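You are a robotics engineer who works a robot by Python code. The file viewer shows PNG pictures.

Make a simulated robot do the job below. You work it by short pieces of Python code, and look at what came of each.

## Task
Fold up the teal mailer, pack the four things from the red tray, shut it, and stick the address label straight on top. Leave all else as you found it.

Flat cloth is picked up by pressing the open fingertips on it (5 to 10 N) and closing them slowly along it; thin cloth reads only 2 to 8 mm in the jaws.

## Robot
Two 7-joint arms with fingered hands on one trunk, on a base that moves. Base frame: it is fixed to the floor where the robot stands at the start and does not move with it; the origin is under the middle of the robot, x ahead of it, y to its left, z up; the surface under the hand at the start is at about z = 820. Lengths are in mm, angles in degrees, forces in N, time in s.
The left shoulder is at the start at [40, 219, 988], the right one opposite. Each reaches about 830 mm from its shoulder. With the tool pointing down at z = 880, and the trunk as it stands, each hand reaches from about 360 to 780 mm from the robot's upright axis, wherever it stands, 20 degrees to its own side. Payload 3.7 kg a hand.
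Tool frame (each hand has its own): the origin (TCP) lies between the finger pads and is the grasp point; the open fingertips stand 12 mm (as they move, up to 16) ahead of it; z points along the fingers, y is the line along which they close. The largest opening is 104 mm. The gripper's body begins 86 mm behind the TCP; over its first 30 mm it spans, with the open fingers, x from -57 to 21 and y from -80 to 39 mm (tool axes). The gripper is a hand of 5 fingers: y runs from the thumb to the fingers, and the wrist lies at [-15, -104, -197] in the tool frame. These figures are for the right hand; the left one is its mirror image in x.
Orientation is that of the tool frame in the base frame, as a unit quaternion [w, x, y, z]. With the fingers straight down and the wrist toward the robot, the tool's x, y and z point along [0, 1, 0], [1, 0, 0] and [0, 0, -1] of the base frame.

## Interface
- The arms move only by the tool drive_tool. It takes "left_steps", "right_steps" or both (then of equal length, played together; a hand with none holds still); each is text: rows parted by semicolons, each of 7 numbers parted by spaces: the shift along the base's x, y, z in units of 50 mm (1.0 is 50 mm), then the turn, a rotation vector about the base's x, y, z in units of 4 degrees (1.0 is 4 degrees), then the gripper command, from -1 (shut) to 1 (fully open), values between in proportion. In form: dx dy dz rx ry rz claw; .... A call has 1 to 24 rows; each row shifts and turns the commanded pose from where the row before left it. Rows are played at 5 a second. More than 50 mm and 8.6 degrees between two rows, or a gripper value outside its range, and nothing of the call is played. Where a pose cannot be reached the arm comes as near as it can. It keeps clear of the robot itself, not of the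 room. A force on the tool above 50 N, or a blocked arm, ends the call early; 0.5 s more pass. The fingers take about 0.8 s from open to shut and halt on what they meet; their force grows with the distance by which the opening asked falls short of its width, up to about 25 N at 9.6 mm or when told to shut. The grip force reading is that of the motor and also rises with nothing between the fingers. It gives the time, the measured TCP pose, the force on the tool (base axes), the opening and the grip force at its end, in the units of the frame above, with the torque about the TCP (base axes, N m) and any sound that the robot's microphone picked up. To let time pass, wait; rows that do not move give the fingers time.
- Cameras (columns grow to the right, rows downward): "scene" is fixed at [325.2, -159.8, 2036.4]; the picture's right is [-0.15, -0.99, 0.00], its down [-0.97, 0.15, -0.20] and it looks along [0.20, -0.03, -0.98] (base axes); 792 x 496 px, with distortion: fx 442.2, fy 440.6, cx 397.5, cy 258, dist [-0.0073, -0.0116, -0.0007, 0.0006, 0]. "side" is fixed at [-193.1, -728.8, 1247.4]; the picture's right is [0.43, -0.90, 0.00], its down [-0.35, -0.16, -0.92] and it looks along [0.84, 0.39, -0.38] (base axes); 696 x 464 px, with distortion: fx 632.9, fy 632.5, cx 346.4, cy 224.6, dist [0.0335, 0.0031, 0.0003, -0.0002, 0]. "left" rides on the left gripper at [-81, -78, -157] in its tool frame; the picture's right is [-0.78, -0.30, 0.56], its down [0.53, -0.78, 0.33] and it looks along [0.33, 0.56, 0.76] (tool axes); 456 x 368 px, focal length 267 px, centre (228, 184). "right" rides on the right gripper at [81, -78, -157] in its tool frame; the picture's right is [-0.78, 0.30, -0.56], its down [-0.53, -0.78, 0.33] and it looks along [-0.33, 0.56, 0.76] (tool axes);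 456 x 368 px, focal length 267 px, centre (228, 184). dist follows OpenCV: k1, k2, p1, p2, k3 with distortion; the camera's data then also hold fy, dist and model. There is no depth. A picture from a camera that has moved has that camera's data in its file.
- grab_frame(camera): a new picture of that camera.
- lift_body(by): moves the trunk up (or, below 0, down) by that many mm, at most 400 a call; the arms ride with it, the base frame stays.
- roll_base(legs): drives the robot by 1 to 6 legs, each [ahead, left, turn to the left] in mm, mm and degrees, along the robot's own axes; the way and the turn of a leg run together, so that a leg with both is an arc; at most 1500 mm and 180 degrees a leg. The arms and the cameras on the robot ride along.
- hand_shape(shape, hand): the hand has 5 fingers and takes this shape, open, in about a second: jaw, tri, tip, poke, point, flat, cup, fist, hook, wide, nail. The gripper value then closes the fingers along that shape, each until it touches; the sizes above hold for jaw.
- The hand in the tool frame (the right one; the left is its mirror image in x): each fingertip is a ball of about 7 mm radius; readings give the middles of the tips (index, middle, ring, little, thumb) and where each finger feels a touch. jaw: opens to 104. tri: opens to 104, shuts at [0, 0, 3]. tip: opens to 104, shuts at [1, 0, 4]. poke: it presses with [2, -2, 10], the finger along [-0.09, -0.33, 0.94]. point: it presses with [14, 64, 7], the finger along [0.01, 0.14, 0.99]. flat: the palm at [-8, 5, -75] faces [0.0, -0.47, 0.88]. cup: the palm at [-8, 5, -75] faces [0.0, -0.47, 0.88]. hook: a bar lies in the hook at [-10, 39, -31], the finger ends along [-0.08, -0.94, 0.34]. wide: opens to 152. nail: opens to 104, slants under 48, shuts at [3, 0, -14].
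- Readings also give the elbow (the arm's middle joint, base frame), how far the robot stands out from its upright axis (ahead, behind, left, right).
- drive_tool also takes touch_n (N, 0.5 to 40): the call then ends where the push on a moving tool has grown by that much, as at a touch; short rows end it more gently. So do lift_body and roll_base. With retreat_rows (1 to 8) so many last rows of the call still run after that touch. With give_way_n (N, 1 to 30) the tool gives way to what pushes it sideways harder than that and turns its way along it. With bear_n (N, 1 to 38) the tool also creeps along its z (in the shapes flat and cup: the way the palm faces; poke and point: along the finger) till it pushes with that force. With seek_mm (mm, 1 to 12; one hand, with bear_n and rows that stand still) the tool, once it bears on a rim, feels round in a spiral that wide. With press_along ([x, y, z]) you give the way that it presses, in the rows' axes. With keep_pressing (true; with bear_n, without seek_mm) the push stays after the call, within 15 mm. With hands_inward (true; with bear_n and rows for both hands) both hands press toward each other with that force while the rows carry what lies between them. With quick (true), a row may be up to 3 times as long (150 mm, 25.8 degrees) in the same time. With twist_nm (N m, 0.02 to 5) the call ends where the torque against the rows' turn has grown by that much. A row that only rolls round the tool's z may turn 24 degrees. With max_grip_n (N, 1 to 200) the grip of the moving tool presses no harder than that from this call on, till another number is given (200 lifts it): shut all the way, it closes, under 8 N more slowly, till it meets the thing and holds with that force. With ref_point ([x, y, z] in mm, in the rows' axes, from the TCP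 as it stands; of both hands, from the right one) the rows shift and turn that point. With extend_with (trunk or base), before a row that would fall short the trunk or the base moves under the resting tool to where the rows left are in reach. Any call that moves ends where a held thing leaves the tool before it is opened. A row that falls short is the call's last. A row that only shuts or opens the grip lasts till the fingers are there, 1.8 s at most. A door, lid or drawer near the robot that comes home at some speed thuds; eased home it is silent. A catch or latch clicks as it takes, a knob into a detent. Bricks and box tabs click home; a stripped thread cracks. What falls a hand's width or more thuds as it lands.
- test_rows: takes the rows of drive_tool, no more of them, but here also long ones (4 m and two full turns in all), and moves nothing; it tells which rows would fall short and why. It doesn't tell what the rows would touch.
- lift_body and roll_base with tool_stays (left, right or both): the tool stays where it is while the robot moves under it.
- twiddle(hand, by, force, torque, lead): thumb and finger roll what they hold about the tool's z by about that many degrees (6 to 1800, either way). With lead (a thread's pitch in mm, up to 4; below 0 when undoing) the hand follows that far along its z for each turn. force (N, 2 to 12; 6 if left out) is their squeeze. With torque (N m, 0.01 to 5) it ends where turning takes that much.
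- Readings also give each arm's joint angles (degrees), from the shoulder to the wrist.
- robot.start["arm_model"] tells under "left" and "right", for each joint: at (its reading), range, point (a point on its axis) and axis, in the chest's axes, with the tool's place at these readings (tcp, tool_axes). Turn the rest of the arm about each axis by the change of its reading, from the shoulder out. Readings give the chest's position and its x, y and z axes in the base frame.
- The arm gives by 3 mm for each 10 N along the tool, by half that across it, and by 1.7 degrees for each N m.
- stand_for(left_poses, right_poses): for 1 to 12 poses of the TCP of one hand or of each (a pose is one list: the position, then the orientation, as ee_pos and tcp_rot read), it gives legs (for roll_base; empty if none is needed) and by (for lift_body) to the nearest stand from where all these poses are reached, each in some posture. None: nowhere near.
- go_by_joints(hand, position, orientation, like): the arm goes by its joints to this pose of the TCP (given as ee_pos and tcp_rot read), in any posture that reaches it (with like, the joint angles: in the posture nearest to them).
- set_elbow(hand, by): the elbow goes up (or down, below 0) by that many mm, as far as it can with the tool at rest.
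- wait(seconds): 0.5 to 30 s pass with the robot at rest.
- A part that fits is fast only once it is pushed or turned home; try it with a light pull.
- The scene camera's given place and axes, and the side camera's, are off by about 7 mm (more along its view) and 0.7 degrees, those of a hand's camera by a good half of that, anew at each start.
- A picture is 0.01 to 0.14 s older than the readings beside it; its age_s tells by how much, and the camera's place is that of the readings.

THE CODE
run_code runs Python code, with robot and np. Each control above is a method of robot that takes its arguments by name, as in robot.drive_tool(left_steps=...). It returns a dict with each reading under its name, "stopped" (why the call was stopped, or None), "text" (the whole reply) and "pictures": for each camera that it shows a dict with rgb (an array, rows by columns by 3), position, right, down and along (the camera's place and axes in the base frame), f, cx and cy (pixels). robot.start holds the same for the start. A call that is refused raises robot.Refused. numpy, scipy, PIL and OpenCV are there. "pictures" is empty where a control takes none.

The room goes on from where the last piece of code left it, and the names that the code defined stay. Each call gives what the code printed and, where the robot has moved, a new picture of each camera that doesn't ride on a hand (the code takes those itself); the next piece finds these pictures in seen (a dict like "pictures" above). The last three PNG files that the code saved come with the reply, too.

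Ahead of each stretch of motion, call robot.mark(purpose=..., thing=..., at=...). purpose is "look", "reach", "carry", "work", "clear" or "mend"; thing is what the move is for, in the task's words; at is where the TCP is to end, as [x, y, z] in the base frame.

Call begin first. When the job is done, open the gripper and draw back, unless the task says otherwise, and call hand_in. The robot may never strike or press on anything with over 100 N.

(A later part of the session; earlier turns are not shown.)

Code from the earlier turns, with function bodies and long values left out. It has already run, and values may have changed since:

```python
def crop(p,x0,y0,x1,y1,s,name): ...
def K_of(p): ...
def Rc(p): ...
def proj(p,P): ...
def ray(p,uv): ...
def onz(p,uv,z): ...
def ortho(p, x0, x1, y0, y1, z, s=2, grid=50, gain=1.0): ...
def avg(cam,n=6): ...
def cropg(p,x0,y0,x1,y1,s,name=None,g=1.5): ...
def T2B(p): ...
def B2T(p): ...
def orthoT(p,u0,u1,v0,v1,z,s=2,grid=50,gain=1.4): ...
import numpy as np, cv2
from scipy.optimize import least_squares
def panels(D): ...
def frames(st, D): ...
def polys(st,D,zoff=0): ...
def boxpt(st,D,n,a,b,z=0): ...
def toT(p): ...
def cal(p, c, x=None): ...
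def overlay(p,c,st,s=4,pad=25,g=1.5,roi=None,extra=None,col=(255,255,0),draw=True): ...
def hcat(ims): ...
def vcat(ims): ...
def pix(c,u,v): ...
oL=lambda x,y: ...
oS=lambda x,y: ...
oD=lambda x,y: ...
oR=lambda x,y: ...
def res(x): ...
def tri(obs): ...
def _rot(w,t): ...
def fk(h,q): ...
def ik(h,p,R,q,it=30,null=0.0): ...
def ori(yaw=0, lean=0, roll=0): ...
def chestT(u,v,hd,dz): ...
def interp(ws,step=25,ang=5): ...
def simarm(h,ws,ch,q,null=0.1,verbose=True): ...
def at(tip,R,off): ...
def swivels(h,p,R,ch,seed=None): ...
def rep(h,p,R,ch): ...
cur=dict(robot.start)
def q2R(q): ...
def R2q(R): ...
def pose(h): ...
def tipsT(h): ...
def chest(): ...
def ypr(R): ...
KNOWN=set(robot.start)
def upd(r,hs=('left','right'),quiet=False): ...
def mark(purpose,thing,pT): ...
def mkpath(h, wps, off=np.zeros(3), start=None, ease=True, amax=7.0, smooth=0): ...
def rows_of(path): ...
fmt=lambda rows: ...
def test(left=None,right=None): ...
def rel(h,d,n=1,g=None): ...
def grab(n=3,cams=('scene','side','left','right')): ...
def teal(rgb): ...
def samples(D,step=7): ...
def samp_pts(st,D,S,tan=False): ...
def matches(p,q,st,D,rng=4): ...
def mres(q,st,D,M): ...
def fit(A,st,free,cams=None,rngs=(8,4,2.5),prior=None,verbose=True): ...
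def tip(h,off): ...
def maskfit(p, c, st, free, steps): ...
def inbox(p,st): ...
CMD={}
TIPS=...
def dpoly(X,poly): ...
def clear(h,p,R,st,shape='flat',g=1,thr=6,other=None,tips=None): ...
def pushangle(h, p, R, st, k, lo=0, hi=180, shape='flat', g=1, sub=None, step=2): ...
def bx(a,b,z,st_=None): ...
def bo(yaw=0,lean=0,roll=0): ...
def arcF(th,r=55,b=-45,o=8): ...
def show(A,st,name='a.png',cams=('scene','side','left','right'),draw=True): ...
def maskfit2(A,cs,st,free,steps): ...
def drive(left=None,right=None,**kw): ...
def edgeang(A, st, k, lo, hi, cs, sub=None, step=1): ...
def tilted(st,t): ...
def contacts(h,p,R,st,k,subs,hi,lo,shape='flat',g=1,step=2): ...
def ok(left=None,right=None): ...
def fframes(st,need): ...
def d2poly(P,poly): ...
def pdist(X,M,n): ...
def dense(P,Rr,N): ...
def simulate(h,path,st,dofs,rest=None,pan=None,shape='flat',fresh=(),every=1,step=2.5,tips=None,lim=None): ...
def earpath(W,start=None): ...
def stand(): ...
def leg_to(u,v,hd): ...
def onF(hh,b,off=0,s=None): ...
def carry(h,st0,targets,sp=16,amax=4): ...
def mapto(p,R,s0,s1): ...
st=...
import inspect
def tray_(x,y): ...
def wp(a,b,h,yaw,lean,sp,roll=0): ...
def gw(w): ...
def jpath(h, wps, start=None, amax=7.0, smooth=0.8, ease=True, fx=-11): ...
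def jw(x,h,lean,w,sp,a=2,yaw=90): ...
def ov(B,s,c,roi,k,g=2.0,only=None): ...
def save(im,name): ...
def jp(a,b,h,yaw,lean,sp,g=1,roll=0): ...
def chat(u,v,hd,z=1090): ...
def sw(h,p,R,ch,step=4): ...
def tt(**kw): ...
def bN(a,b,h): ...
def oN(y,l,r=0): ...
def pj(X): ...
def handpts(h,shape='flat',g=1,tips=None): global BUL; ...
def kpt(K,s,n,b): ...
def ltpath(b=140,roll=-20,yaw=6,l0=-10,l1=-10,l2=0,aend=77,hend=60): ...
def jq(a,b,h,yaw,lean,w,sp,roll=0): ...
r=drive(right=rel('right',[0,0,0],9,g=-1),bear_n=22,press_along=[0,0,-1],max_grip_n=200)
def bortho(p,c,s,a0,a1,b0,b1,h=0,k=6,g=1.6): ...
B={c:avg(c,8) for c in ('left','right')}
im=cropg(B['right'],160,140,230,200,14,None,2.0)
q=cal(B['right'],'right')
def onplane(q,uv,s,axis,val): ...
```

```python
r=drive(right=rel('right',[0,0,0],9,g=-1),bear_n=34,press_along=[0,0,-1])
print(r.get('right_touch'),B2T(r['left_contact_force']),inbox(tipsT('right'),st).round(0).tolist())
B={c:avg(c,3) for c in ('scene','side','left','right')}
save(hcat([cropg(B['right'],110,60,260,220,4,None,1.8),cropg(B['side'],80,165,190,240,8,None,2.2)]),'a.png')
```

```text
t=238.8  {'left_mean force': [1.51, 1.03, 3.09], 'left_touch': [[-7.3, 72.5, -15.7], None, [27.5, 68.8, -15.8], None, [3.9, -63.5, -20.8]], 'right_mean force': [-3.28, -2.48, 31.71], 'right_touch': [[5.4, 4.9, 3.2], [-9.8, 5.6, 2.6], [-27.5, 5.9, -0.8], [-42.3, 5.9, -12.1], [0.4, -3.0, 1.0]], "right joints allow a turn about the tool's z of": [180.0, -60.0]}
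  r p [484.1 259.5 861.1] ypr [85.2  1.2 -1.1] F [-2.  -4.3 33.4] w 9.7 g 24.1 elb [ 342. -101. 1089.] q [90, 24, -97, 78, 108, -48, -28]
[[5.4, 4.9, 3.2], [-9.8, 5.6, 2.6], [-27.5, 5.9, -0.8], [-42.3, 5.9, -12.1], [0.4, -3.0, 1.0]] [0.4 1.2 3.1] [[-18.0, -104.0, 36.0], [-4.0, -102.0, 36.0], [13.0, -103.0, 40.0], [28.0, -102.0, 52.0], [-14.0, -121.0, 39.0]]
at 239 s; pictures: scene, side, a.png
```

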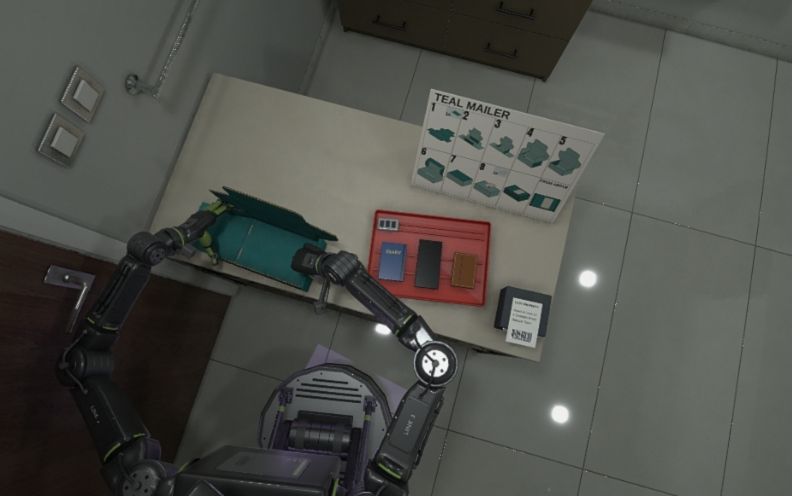

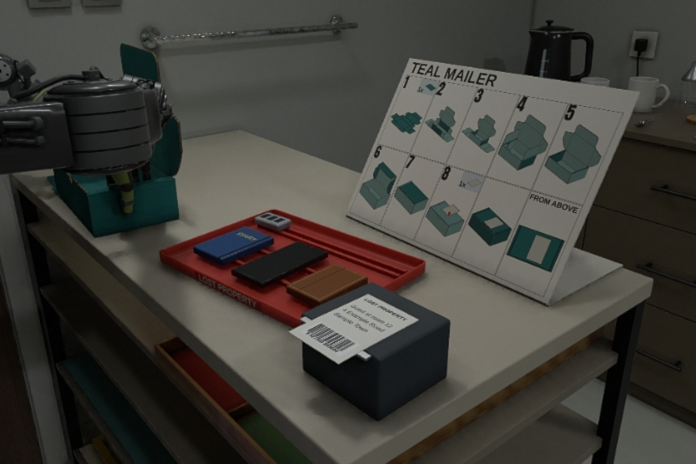

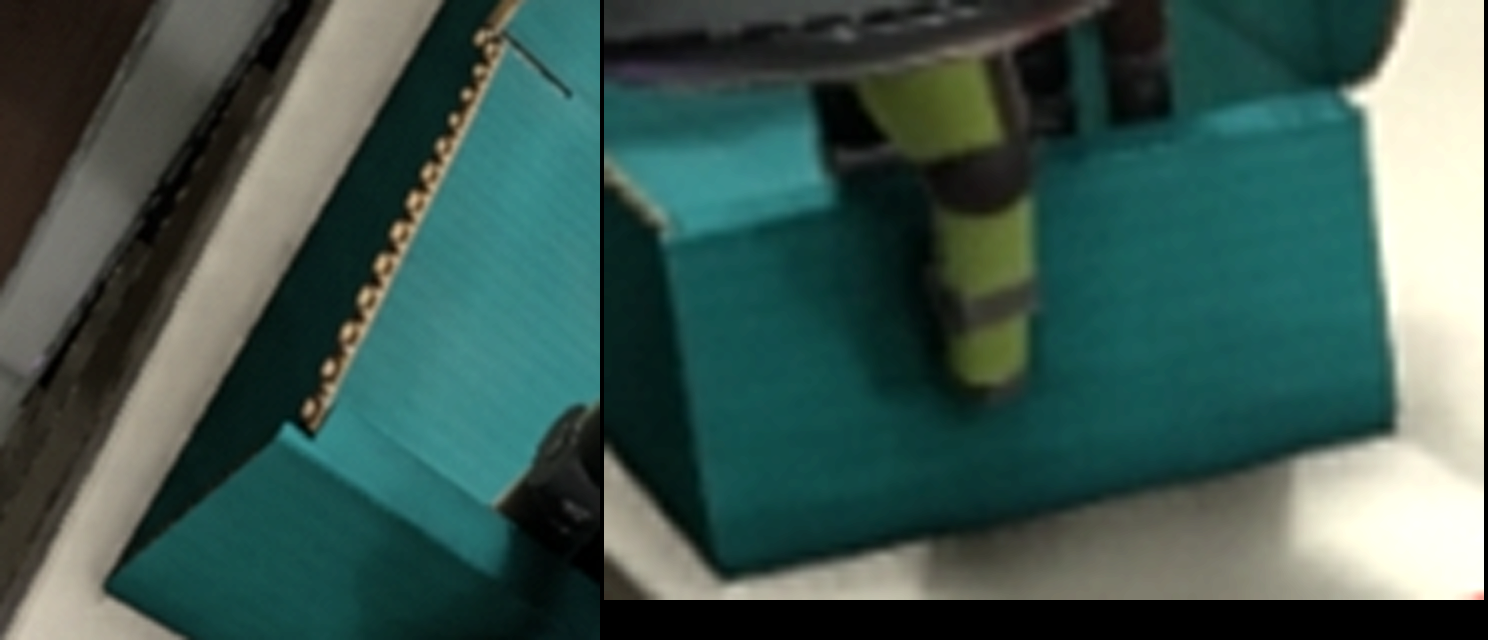

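```python
p,R=pose('right')
pa=[(p,R,-1)]*5+[(p,R,-0.82),(p,R,-0.82),(p,R,-0.66),(p,R,-0.66)]
r=drive(right=pa,hold=2,bear_n=2,press_along=[0,0,-1])
print(r.get('right_touch'),cur['right_fingertips'],B2T(r['left_contact_force']),inbox(tipsT('right'),st).round(0).tolist())
B={c:avg(c,3) for c in ('scene','side','left','right')}
save(hcat([cropg(B['right'],110,60,300,260,3,None,1.8),cropg(B['side'],80,165,190,240,7,None,2.2),cropg(B['scene'],280,220,345,300,7,None,1.6)]),'a.png')
```

```text
t=241.2  {'left_mean force': [0.37, 0.72, 4.82], 'left_touch': [None, None, [28.3, 69.3, -17.3], None, [3.9, -63.8, -19.9]], 'right_mean force': [0.8, 1.18, 6.42], 'right_touch': [[5.5, 9.1, 4.0], [-9.9, 8.4, 3.1], [-27.7, 9.1, -0.9], None, None], "right joints allow a turn about the tool's z of": [180.0, -60.0]}
  r p [484.6 258.2 861.6] ypr [85.1  0.1 -0.2] F [-0.4  2.3  0.6] w 19.6 g 0.1 elb [ 345. -102. 1094.] q [90, 24, -96, 78, 108, -50, -27]
[[5.5, 9.1, 4.0], [-9.9, 8.4, 3.1], [-27.7, 9.1, -0.9], None, None] [[5.3, 15.4, 4.3], [-10.9, 15.8, 3.3], [-26.8, 14.6, -0.7], [-41.7, 15.9, -11.8], [-0.2, -11.9, 1.1]] [0.4 0.4 5.2] [[-18.0, -99.0, 35.0], [-2.0, -99.0, 36.0], [14.0, -100.0, 40.0], [29.0, -98.0, 52.0], [-13.0, -126.0, 38.0]]
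at 241 s; pictures: scene, side, a.png
```

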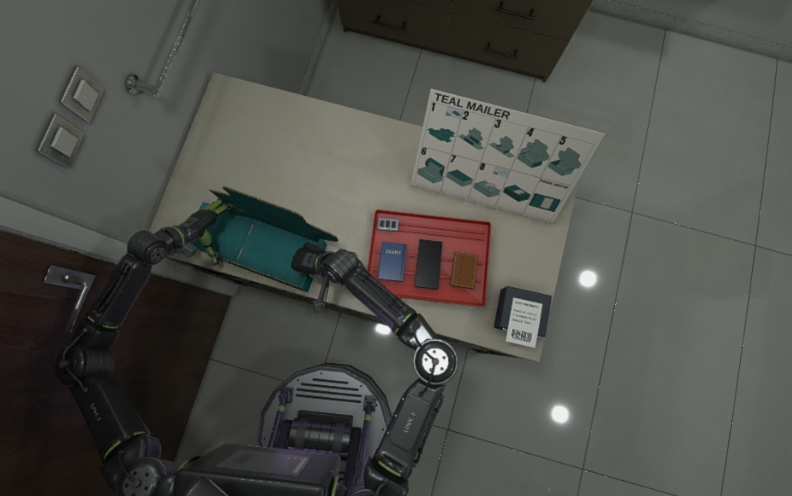

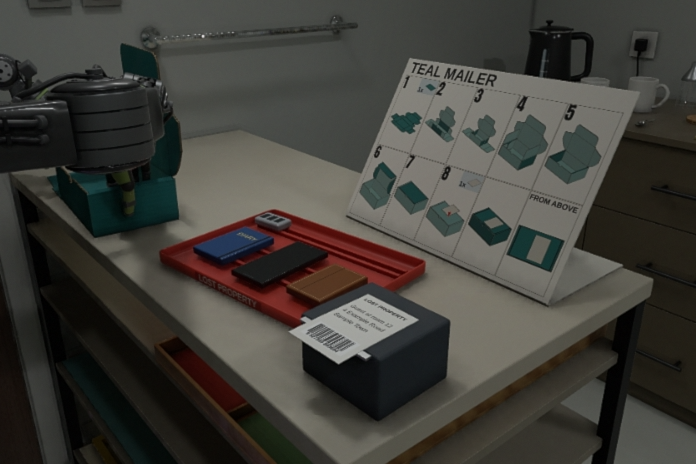

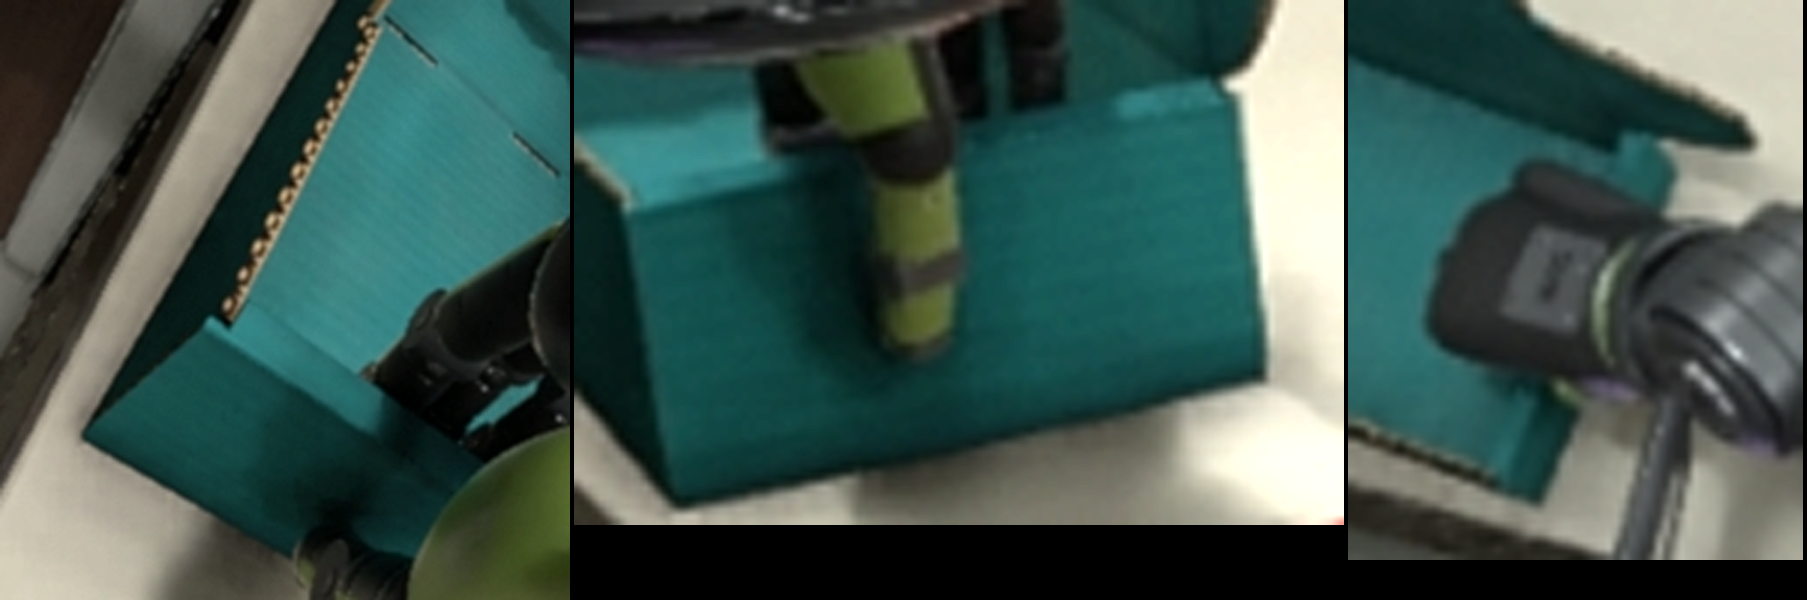

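```python
p,R=pose('right')
r=drive(right=[(p,R,-0.66),(p,R,-0.52),(p,R,-0.38)],hold=3)
print(r.get('right_touch'),r.get('right_mean force'),cur['right_fingertips'],B2T(r['left_contact_force']),inbox(tipsT('right'),st).round(0).tolist())
B={c:avg(c,3) for c in ('scene','side','left','right')}
save(hcat([cropg(B['right'],110,60,300,260,3,None,1.8),cropg(B['side'],80,165,190,240,6,None,2.2),cropg(B['left'],380,90,456,230,4,None,3),cropg(B['scene'],280,220,345,300,6,None,1.6)]),'a.png')
```

```text
t=243.1  {'left_mean force': [0.3, 0.61, 4.77], 'left_touch': [None, None, [27.4, 68.5, -17.4], None, [2.8, -63.8, -19.6]], 'right_mean force': [0.44, 1.26, 1.0], 'right_touch': [[6.4, 18.6, 5.9], [-11.9, 16.9, 5.8], None, None, None], "right joints allow a turn about the tool's z of": [180.0, -60.0]}
  r p [484.4 258.1 861.2] ypr [85.1  0.1 -0.2] F [-0.4  0.7  1.4] w 32.3 g 0.0 elb [ 345. -102. 1094.] q [90, 24, -97, 78, 108, -50, -27]
[[6.4, 18.6, 5.9], [-11.9, 16.9, 5.8], None, None, None] [0.44, 1.26, 1.0] [[6.1, 22.6, 4.0], [-11.5, 23.2, 3.6], [-27.0, 24.3, -0.2], [-41.7, 24.7, -12.3], [-0.1, -23.6, 2.9]] [0.8 0.2 5.5] [[-19.0, -92.0, 35.0], [-2.0, -91.0, 36.0], [14.0, -90.0, 40.0], [28.0, -90.0, 52.0], [-13.0, -138.0, 36.0]]
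at 243 s; pictures: scene, side, a.png
```

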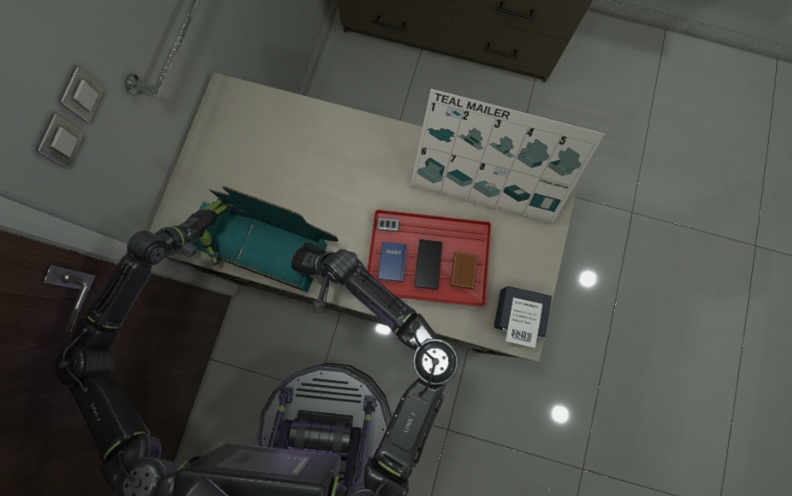

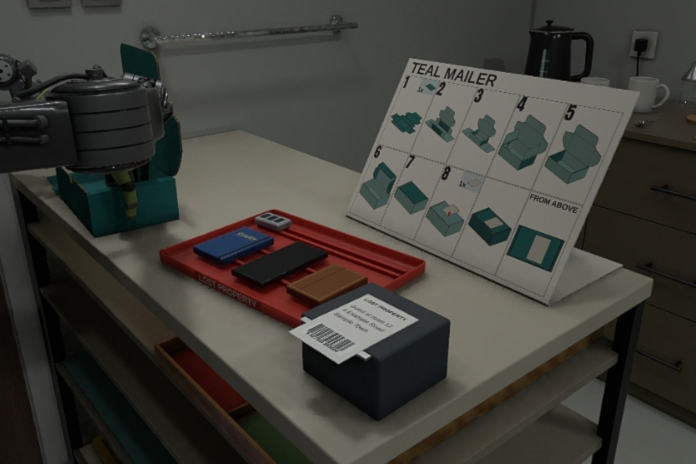

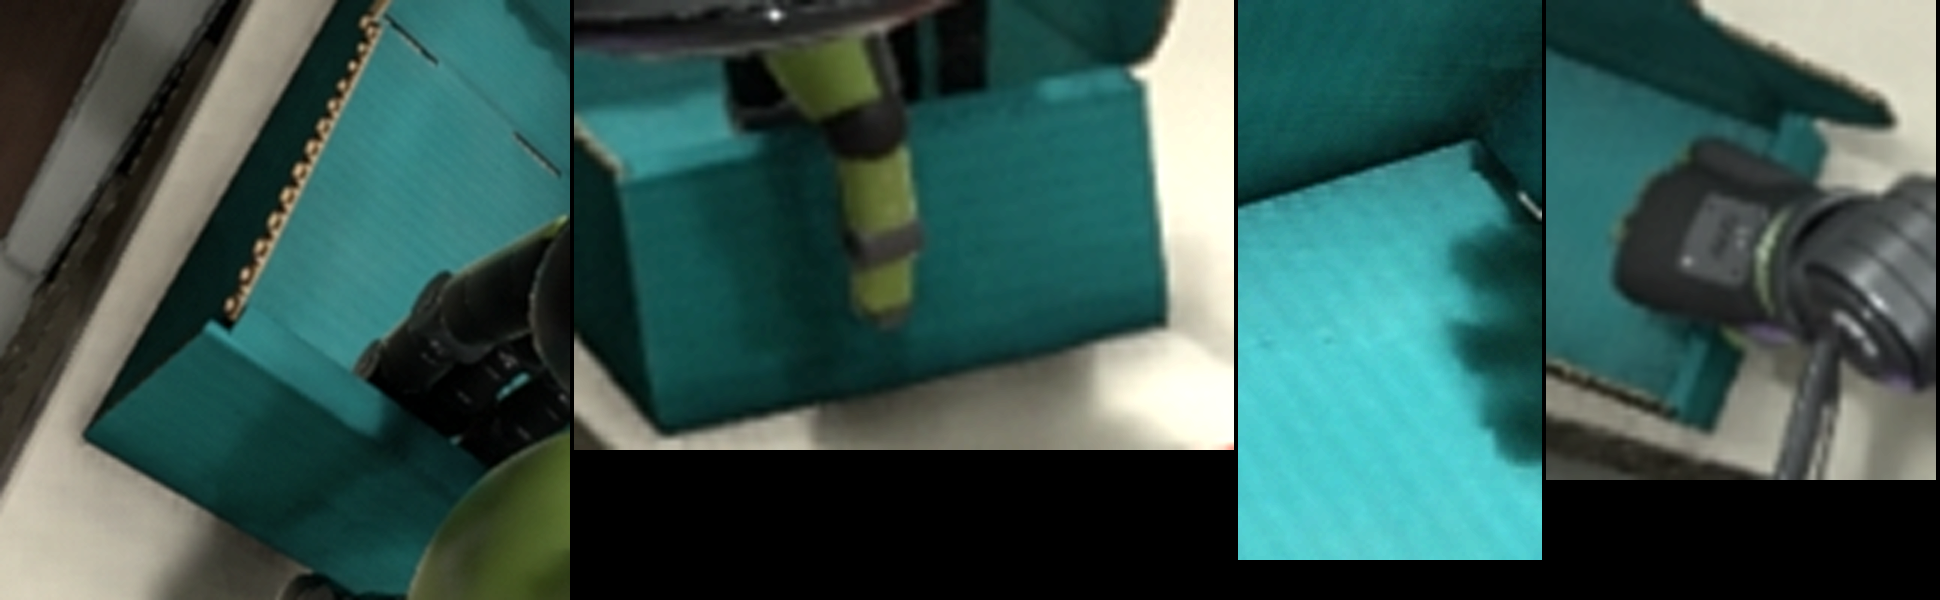

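```python
st.update(Sr=89,Ur=62,Ir=100,EKr=90,EFr=90)
BW_=-114.3   # mid-plane of the right wall in the right hand's frame
def tp(a,b,h,yaw,lean,w,sp,roll=0): return (bx(a,b,h),bo(yaw,lean,roll),sp,gw(w))
oth=(*pose('left'),'wide',0.93)
for ro,l2 in((6,2),(10,4),(0,0)):
    W=[tp(-15,-110,70,90,0,60,18),tp(-20,-102,104,78,0,74,18,ro*.5),tp(-24,-85,116,45,l2,85,20,ro),tp(-12,-66,106,14,16,85,16,ro*.5),tp(-4,-62,84,0,25,85,14)]
    pa=mkpath('right',W,smooth=0.8,amax=8)
    print(ro,len(pa),tt(right=pa))
s_=dict(st,Ir=65)
for a in pa: print(inbox(a[0],st)[0].round(0),clear('right',a[0],a[1],s_,'jaw',a[2],8,other=oth))
pf,Rf=bx(-4,BW_+15,69),bo(0,25); T_=np.array(TIPS['jaw0'])+(np.array(TIPS['jaw'])-TIPS['jaw0'])*(gw(85)+1)/2
print(inbox(pf+T_@Rf.T,st).round(0).tolist(),clear('right',pf,Rf,dict(st,Ir=118),'jaw',gw(85),8,other=oth))
```

```text
6 17 every row is in reach
10 17 every row is in reach
0 17 every row is in reach
[ -13. -114.   39.] {'Ir': 'lit1:-7'}
[ -14. -113.   48.] {'Ir': 'ring1:-8'}
[ -15. -111.   64.] {'Ir': 'mid0:-6'}
[ -17. -107.   81.] {}
[ -19. -104.   96.] {}
[ -20. -100.  105.] {}
[-21. -96. 108.] {}
[-22. -92. 111.] {}
[-23. -88. 114.] {}
[-23. -84. 115.] {}
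[-21. -80. 113.] {}
[-18. -76. 111.] {}
[-15. -71. 109.] {}
[-13. -68. 106.] {}
[ -9. -65.  99.] {}
[ -6. -63.  89.] {}
[ -4. -62.  84.] {}
[[35.0, -93.0, 84.0], [36.0, -110.0, 83.0], [35.0, -127.0, 87.0], [27.0, -142.0, 102.0], [-42.0, -99.0, 49.0]] {'F': 'thumb2:7', 'EFr': 'thumb1:4', 'EKr': 'mid0:6', 'Sr': 'mid0:2', 'Ur': 'mid0:-2', 'Ir': 'mid0:-2'}
at 243 s; pictures: scene, side
```

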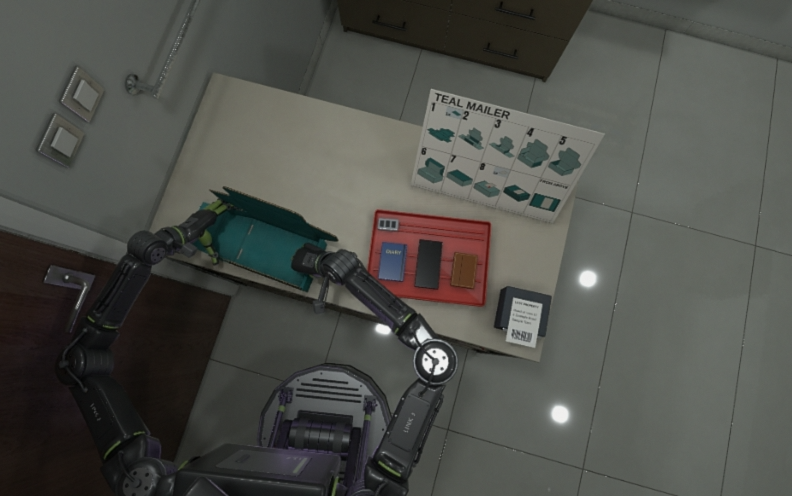

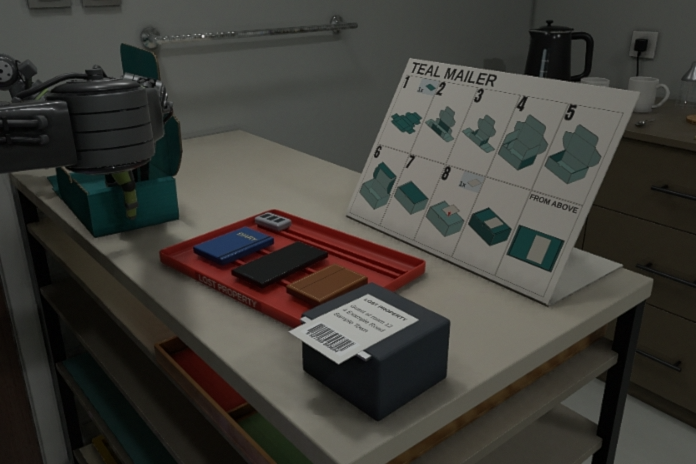

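```python
W=[tp(-15,-110,70,90,0,60,18),tp(-20,-102,104,78,0,74,18,3),tp(-24,-85,116,45,2,85,20,6),tp(-12,-66,108,14,16,85,16,3),tp(-1,-60,92,0,25,85,14)]
pa=mkpath('right',W,smooth=0.8,amax=8)
if ok(right=pa):
    mark('work','teal mailer: push the right inner wall out and press its top down',bx(-1,-99,68))
    r=drive(right=pa,hold=1)
    print(r.get('right_touch'),cur['right_fingertips'],B2T(r['left_contact_force']),inbox(tipsT('right'),st).round(0).tolist())
    B={c:avg(c,3) for c in ('scene','side','left','right')}
    s=fit(B,dict(st,Ir=70),['u','v','yaw','K'],rngs=(5,3))
    o=['Sr','Ur','Ir','K','base','F']
    save(vcat([hcat([ov(B,s,'scene',(260,205,350,310),5,1.6,o),ov(B,s,'side',(60,140,200,245),5,2,o)]),hcat([ov(B,s,'right',(0,0,456,368),2,1.8,o),cropg(B['right'],0,0,456,368,2,None,1.8)])]),'a.png')
```

```text
t=247.6  {'left_touch': [None, None, [27.9, 69.3, -17.0], None, [2.9, -64.0, -19.8]], "right joints allow a turn about the tool's z of": [70.0, -80.0]}
  r p [500.7 309.3 916. ] ypr [-5.  24.8 -0.1] F [ 0.6 -0.7  0.7] w 69.1 g 0.2 elb [ 321.   42. 1177.] q [107, -3, -117, 90, 49, -85, 118]
None [[6.0, 42.0, 3.5], [-11.0, 41.9, 3.6], [-28.0, 43.0, 0.3], [-42.4, 42.9, -13.4], [1.2, -43.2, 3.0]] [-0.1  1.3  5. ] [[38.0, -56.0, 108.0], [38.0, -73.0, 108.0], [38.0, -90.0, 112.0], [32.0, -104.0, 124.0], [-39.0, -61.0, 73.0]]
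u=507.5(0.5) v=369.1(0.4) yaw=-5.1(0.1) K=90.2(0.2) {'scene': (87, 0.46), 'side': (100, 0.69), 'left': (28, 0.57), 'right': (15, 1.06)}
at 248 s; pictures: scene, side, a.png
```

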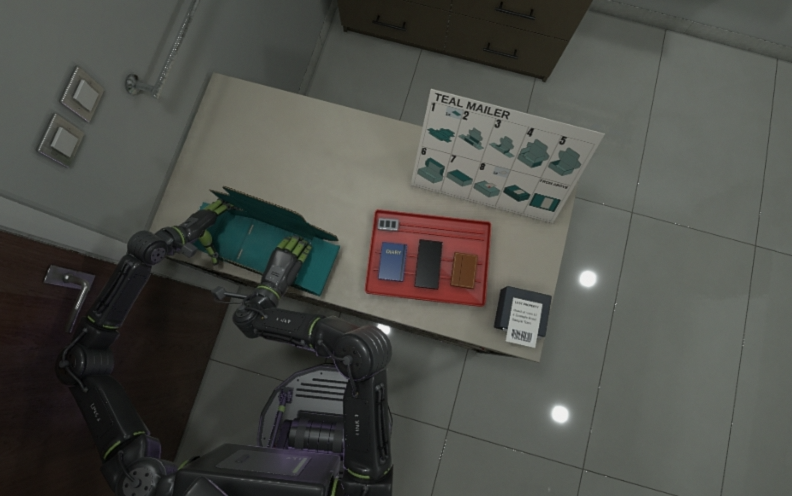

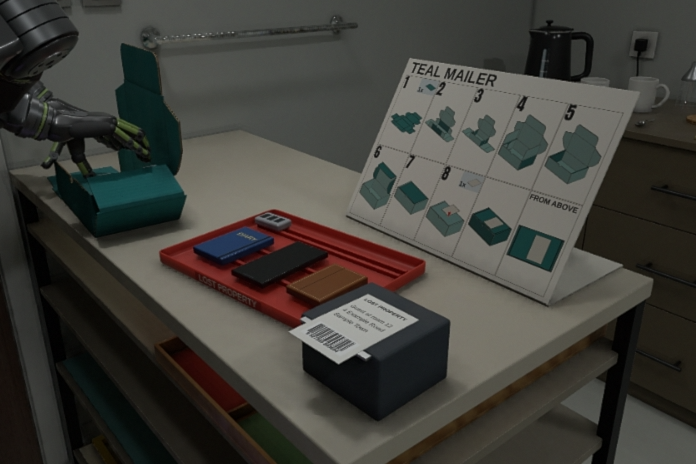

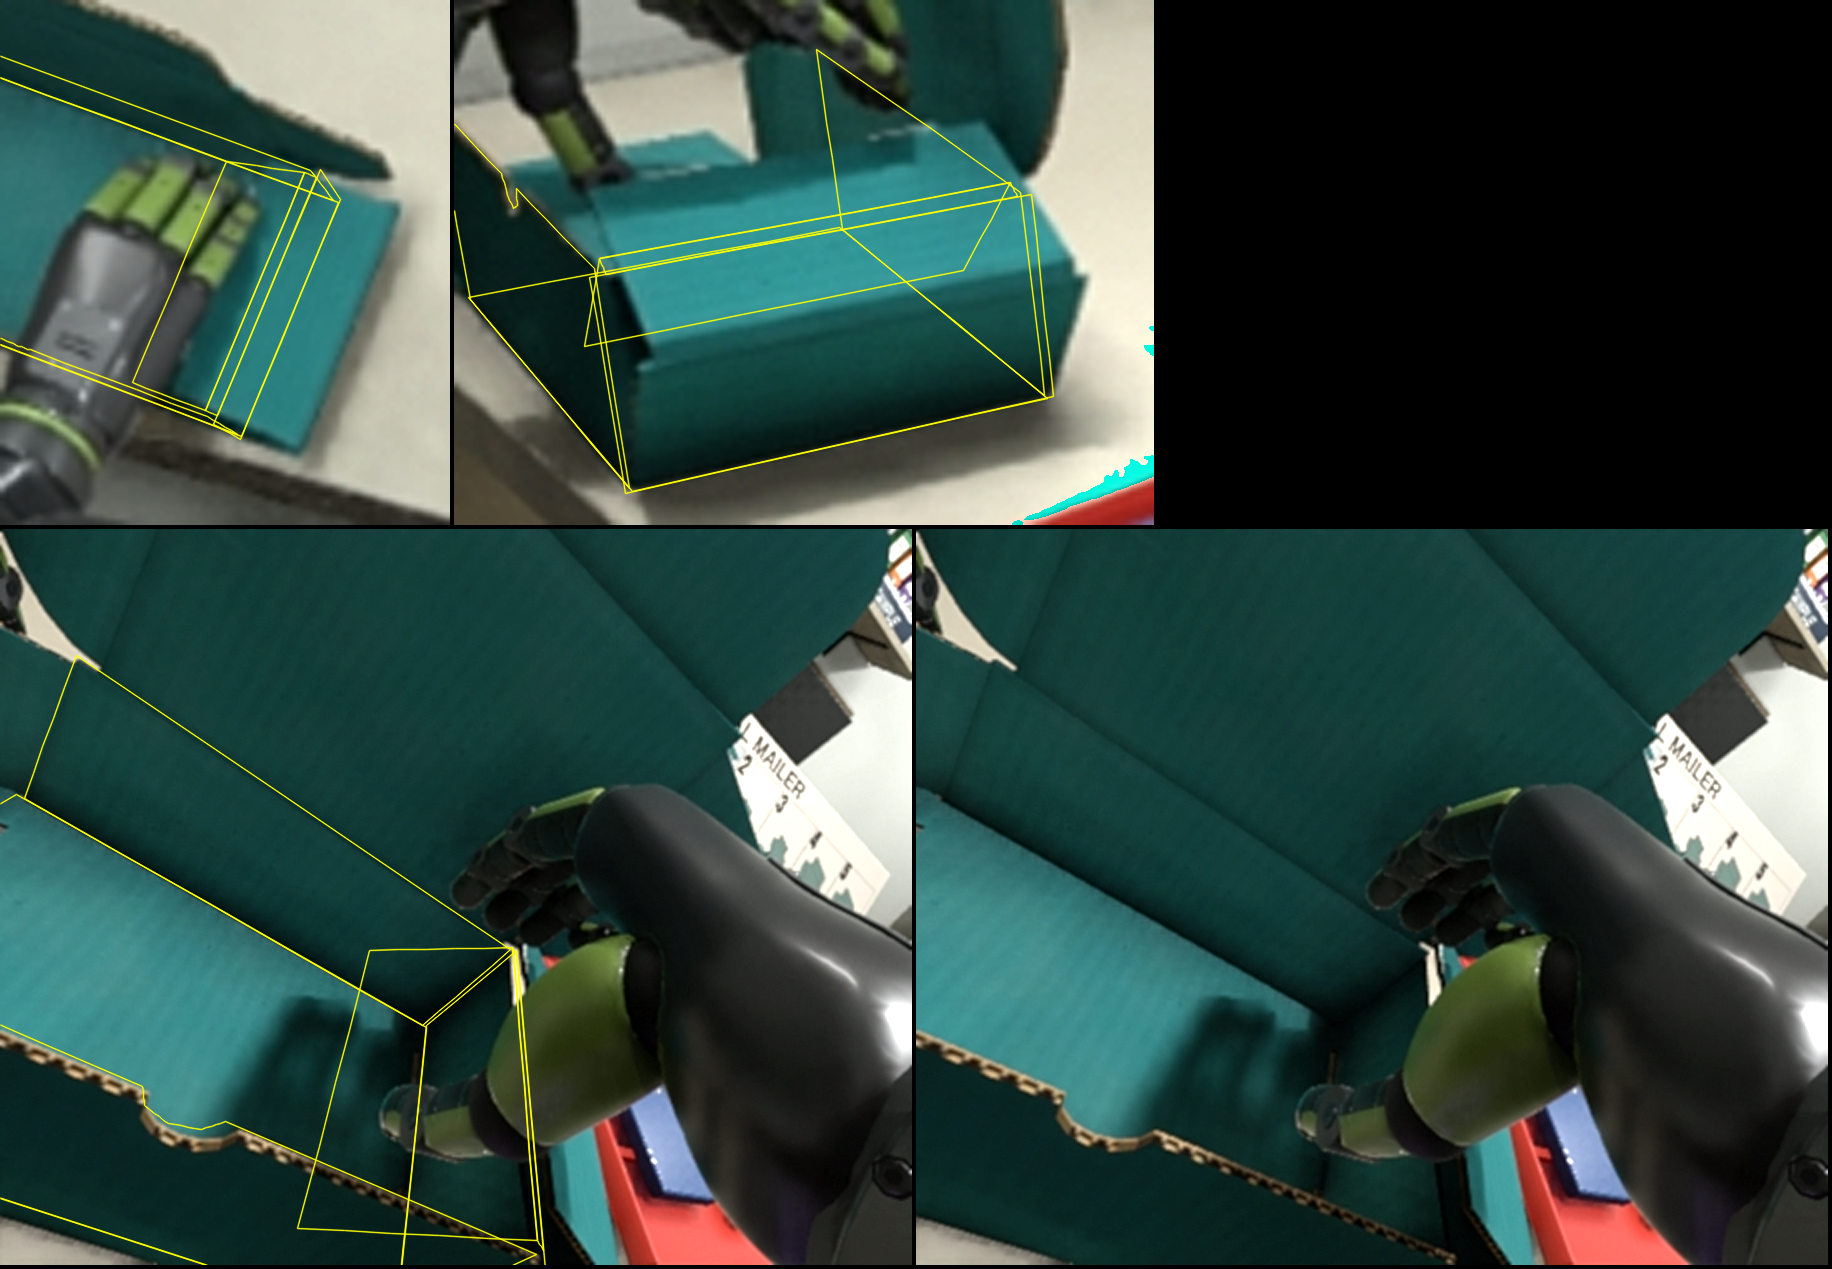

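```python
st.update(u=507.5,v=369.8,yaw=-5.05)
for th in (95,105,115):
    s=fit(B,dict(st,Sr=53,Ur=th/2,Ir=th/2),['Sr','Ur','Ir'],cams=['scene','side'],rngs=(6,3),prior={'Ur':10,'Ir':10})
s=fit(B,dict(s,EKl=12,EFl=4),['EKl','EFl','K','F'],cams=['left'],rngs=(8,4,2.5))
print(pose('left')[0],ypr(pose('left')[1]),inbox(tipsT('left'),st).round(0).tolist())
save(hcat([ov(B,s,'side',(60,140,200,245),5,2,['Sr','Ur','Ir']),ov(B,s,'left',(60,60,340,368),2.4,1.8,['EKl','EFl','K','F'])]),'a.png')
```

```text
Sr=51.6(0.4) Ur=29.0(5.3) Ir=68.6(5.4) {'scene': (162, 0.2), 'side': (116, 0.49)}
Sr=51.6(0.4) Ur=28.0(5.3) Ir=73.6(5.5) {'scene': (163, 0.2), 'side': (117, 0.48)}
Sr=51.6(0.4) Ur=28.7(5.3) Ir=73.2(5.4) {'scene': (162, 0.2), 'side': (116, 0.48)}
EKl=8.1(1.2) EFl=4.0(10.0) K=89.6(0.2) F=90.5(10.0) {'left': (28, 0.46)}
[517.4 501.5 874. ] [  0.1  -0.5 -24.1] [[78.0, 138.0, 65.0], [77.0, 153.0, 56.0], [71.0, 169.0, 49.0], [64.0, 190.0, 60.0], [-84.0, 128.0, 65.0]]
at 248 s; pictures: a.png
```

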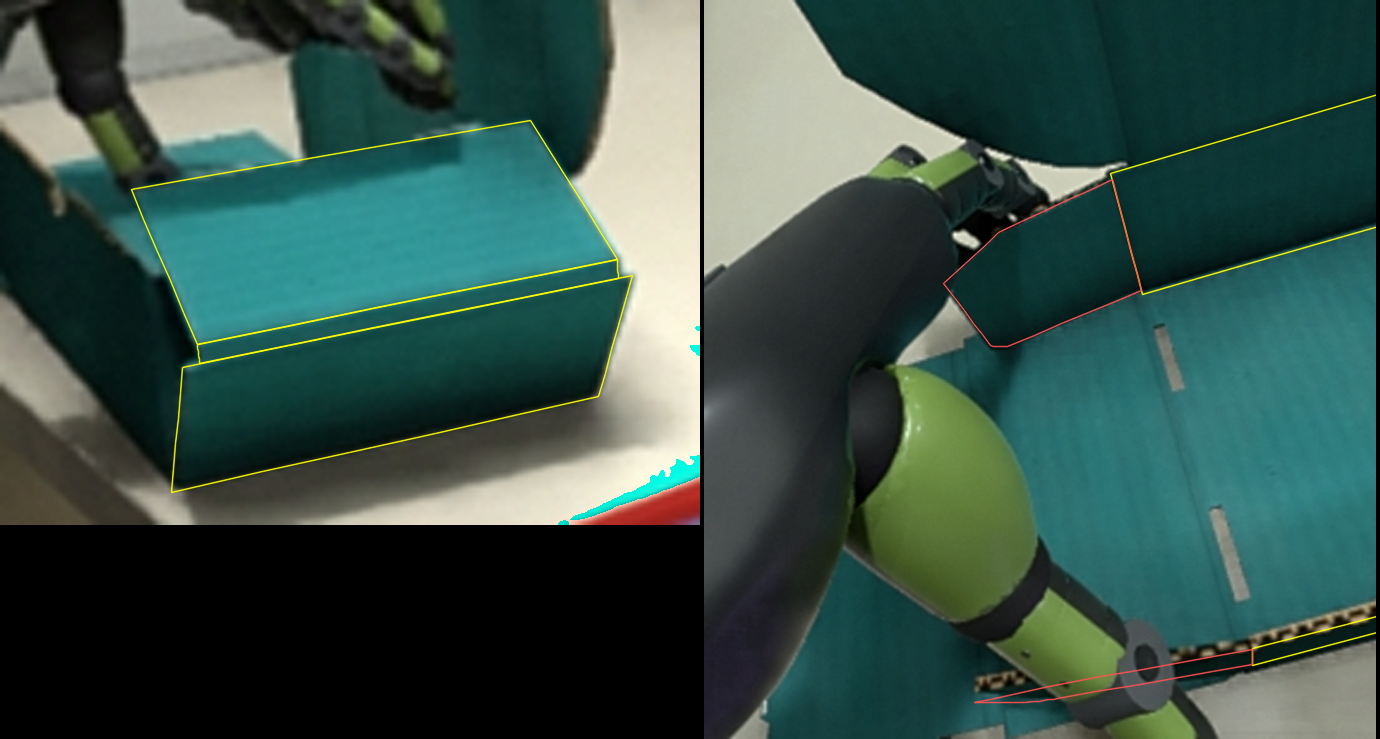

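```python
st.update(Sr=51.6,Ur=29,Ir=73,K=89.8,F=90.5,EKl=8,EFl=4)
def jtips(g,h='right'):
    T=np.array(TIPS['jaw0'])+(np.array(TIPS['jaw'])-TIPS['jaw0'])*(g+1)/2
    return T*([-1,1,1] if h=='left' else 1)
def two(h,w,at_,xt,ht,xi,hi,f=0,roll=0,bw=None,s=None):
    # thumb tip at (a,x,h), finger f at (x,h); x inward from the side wall on the hand's own side
    s=s or st; sg=1 if h=='right' else -1; bw=BW_ if bw is None else bw; T=jtips(gw(w),h); d=T[f]-T[4]
    def res(x):
        v=ori(x[0],x[1],roll)@d; return [v[1]-sg*(xi-xt),v[2]-(hi-ht)]
    x=least_squares(res,[0.,0.]).x; R=ori(x[0]+s['yaw'],x[1],roll)
    return bx(at_,bw+sg*xt,ht,s)-R@T[4],R
K1=[(92,-40,30,108,5,120,20),(92,-44,-12,100,-56,92,18),(92,-46,-12,92,-58,56,16),(92,-46,10,86,-33,59,12),(92,-46,33,79,-8,61,10),(92,-46,34,66,-8,61,8),(92,-45,30,57,-8,61,8),(92,-44,23,52,-8,62,8),(90,-42,20,52,-9,88,12),(88,-41,17,53,2,93,9)]
W=[]
for w,a_,xt,ht,xi,hi,sp in K1:
    p_,R_=two('right',w,a_,xt,ht,xi,hi); W.append((p_,R_,sp,gw(w))); print(inbox(p_,st)[0].round(0),(ypr(R_)-[st['yaw'],0,0]).round(0))
pa=mkpath('right',W,start=CMD['right'],smooth=0.5,amax=7)
print(len(pa),tt(right=pa))
sS=dict(st,v=st['v']-0.8)
s3,rest=simulate('right',pa,sS,['Sr','Ur','Ir'],rest={'Sr':51,'Ur':29,'Ir':73},shape='jaw',every=1,step=1.0,lim={'Sr':(-2,90.5),'Ur':(-2,64)})
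for i,a in enumerate(pa):
    c={k:v for k,v in clear('right',a[0],a[1],st,'jaw',a[2],9,other=oth).items() if k not in('Sr','Ur','Ir')}
    if c: print(i,c)
```

```text
[   3. -100.  117.] [-20.   8.   0.]
[  -5. -151.   99.] [-32.  -4.   0.]
[ -11. -153.   76.] [-37. -22.  -0.]
[  -8. -129.   75.] [-33. -16.   0.]
[  -6. -105.   73.] [-31. -11.   0.]
[  -6. -104.   66.] [-31.  -2.   0.]
[  -4. -106.   62.] [-28.   3.   0.]
[  -2. -110.   60.] [-24.   7.   0.]
[  -5. -111.   73.] [-25.  24.   0.]
[  -4. -107.   76.] [-15.  28.  -0.]
23 every row is in reach
1 {'Sr': 51, 'Ur': 29, 'Ir': 73} []
2 {'Sr': 51, 'Ur': 29, 'Ir': 73} []
3 {'Sr': 51, 'Ur': 29, 'Ir': 73} []
4 {'Sr': 51, 'Ur': 29, 'Ir': 73} []
5 {'Sr': 51, 'Ur': 29, 'Ir': 73} []
6 {'Sr': 51, 'Ur': 29, 'Ir': 73} []
7 {'Sr': 51, 'Ur': 29, 'Ir': 73} []
8 {'Sr': 51, 'Ur': 29, 'Ir': 73} []
9 {'Sr': 51, 'Ur': 29, 'Ir': 73} []
10 {'Sr': 51, 'Ur': 29, 'Ir': 73} []
11 {'Sr': 58, 'Ur': 31, 'Ir': 75} ['Sr-idx0:0.1N', 'Ur-idx0:0.1N', 'Ir-thumb0:0.1N']
12 {'Sr': 69, 'Ur': 32, 'Ir': 76} ['Sr-idx1:0.3N', 'Ur-idx1:0.3N', 'Ir-thumb0:0.2N']
13 {'Sr': 77, 'Ur': 33, 'Ir': 77} ['Sr-idx1:0.4N', 'Ur-idx1:0.4N', 'Ir-thumb0:0.2N']
14 {'Sr': 85, 'Ur': 33, 'Ir': 77} ['Sr-idx1:1.0N', 'Ir-thumb0:0.2N']
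15 {'Sr': 90, 'Ur': 36, 'Ir': 80} ['Sr-idx1:1.2N', 'Ir-thumb0:0.5N']
16 {'Sr': 90, 'Ur': 45, 'Ir': 89} ['Sr-idx1:1.3N', 'Ur-idx1:0.2N', 'Ir-thumb0:1.0N']
17 {'Sr': 91, 'Ur': 53, 'Ir': 98} ['Sr-idx1:1.9N', 'Ur-idx1:0.7N', 'Ir-thumb0:1.7N']
18 {'Sr': 90, 'Ur': 58, 'Ir': 103} ['Sr-idx1:1.2N', 'Ur-idx1:1.2N', 'Ir-thumb0:2.0N']
19 {'Sr': 89, 'Ur': 58, 'Ir': 103} ['Sr-idx0:1.2N', 'Ur-idx0:1.2N', 'Ir-thumb0:2.0N']
20 {'Sr': 52, 'Ur': 51, 'Ir': 95} ['Ir-thumb0:0.7N']
21 {'Sr': 51, 'Ur': 51, 'Ir': 95} ['Ir-thumb0:0.7N']
22 {'Sr': 51, 'Ur': 51, 'Ir': 95} ['Ir-thumb0:0.7N']
3 {'other': 'cam-cam:45'}
12 {'EFr': 'thumb0:7'}
15 {'EKr': 'idx1:4'}
16 {'EKr': 'idx1:3'}
17 {'EKr': 'idx1:3'}
18 {'EKr': 'idx0:5'}
19 {'EKr': 'idx0:7'}
21 {'EFr': 'thumb0:7'}
22 {'EFr': 'thumb0:6'}
at 248 s; pictures: scene, side
```

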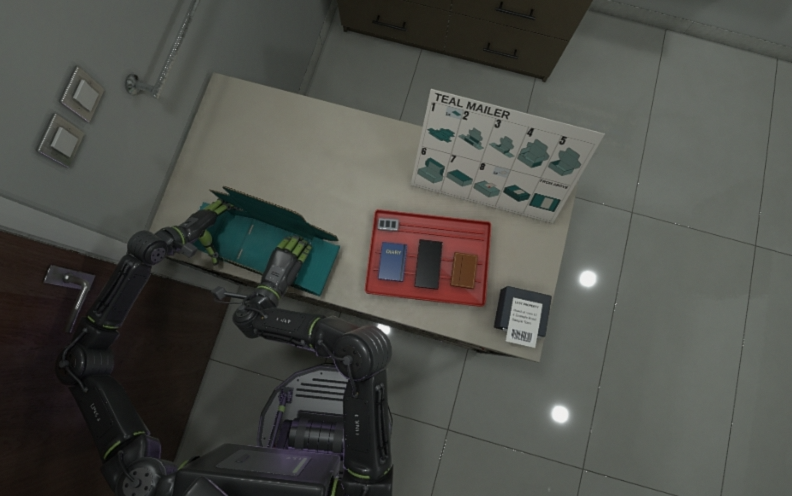

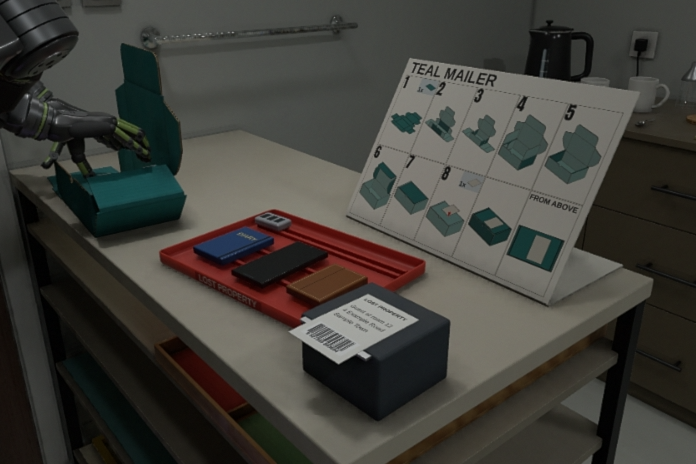

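```python
K1=[(92,-40,30,108,5,120,22),(92,-44,-12,100,-56,92,20),(92,-46,-12,93,-59,57,18),(92,-46,10,87,-34,60,12),(92,-46,33,79,-9.5,62,10),(92,-46,34,66,-9.5,62,8),(92,-45,30,56,-9.5,62,8),(92,-44,21,51,-9.5,63,8),(90,-42,19,51,-10,86,12),(88,-40,17,52,3,92,9)]
W=[(*two('right',w,a_,xt,ht,xi,hi),sp,gw(w)) for w,a_,xt,ht,xi,hi,sp in K1]
pa=mkpath('right',W,start=CMD['right'],smooth=0.4,amax=7)
pl=rel('left',[0,0,-5],4)
if ok(right=pa,left=pl):
    r=drive(right=pa,left=pl,hold=2)
    print(r.get('right_touch'),r.get('right_mean force'),B2T(r['left_contact_force']),inbox(tipsT('right'),st).round(0).tolist())
    B={c:avg(c,3) for c in ('scene','side','left','right')}
    s=fit(B,dict(st,Sr=89,Ur=60,Ir=112),['u','v','yaw','K'],rngs=(5,3))
    o=['Sr','Ur','Ir','K','base','F']
    save(vcat([hcat([ov(B,s,'scene',(260,205,350,310),5,1.6,o),cropg(B['side'],60,140,200,245,5,None,2)]),hcat([ov(B,s,'right',(100,100,400,368),3,1.8,o),cropg(B['right'],100,100,400,368,3,None,2.5)])]),'a.png')
```

```text
t=252.6  {'left_mean force': [0.62, 1.47, 9.25], 'left_touch': [[-6.5, 71.7, -19.8], None, None, None, [1.2, -62.0, -21.6]], 'right_mean force': [0.6, -0.08, 0.47], 'right_touch': [None, None, None, None, [-1.4, -55.1, -28.8]], "left joints allow a turn about the tool's z of": [60.0, -120.0], "right joints allow a turn about the tool's z of": [70.0, -100.0]}
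  l p [515.2 501.7 872.7] ypr [  0.1  -0.7 -24.1] F [-0.4  1.5  8.3] w 145.9 g 0.5 elb [ 126.  646. 1024.] q [71, 49, -66, 76, 88, -55, 19]
  r p [492.6 260.7 897.7] ypr [-19.7  27.6  -0.3] F [ 0.7 -0.7  0.7] w 73.8 g 0.0 elb [ 336.   31. 1118.] q [96, -1, -109, 90, 41, -106, 120]
[None, None, None, None, [-1.4, -55.1, -28.8]] [0.6, -0.08, 0.47] [-0.4  1.5  8.3] [[36.0, -115.0, 93.0], [31.0, -132.0, 93.0], [27.0, -148.0, 95.0], [17.0, -161.0, 109.0], [-42.0, -101.0, 52.0]]
u=507.8(0.5) v=371.3(0.4) yaw=-4.8(0.1) K=89.8(0.1) {'scene': (72, 0.3), 'side': (98, 0.38), 'left': (26, 0.38), 'right': (10, 1.44)}
at 253 s; pictures: scene, side, a.png
```

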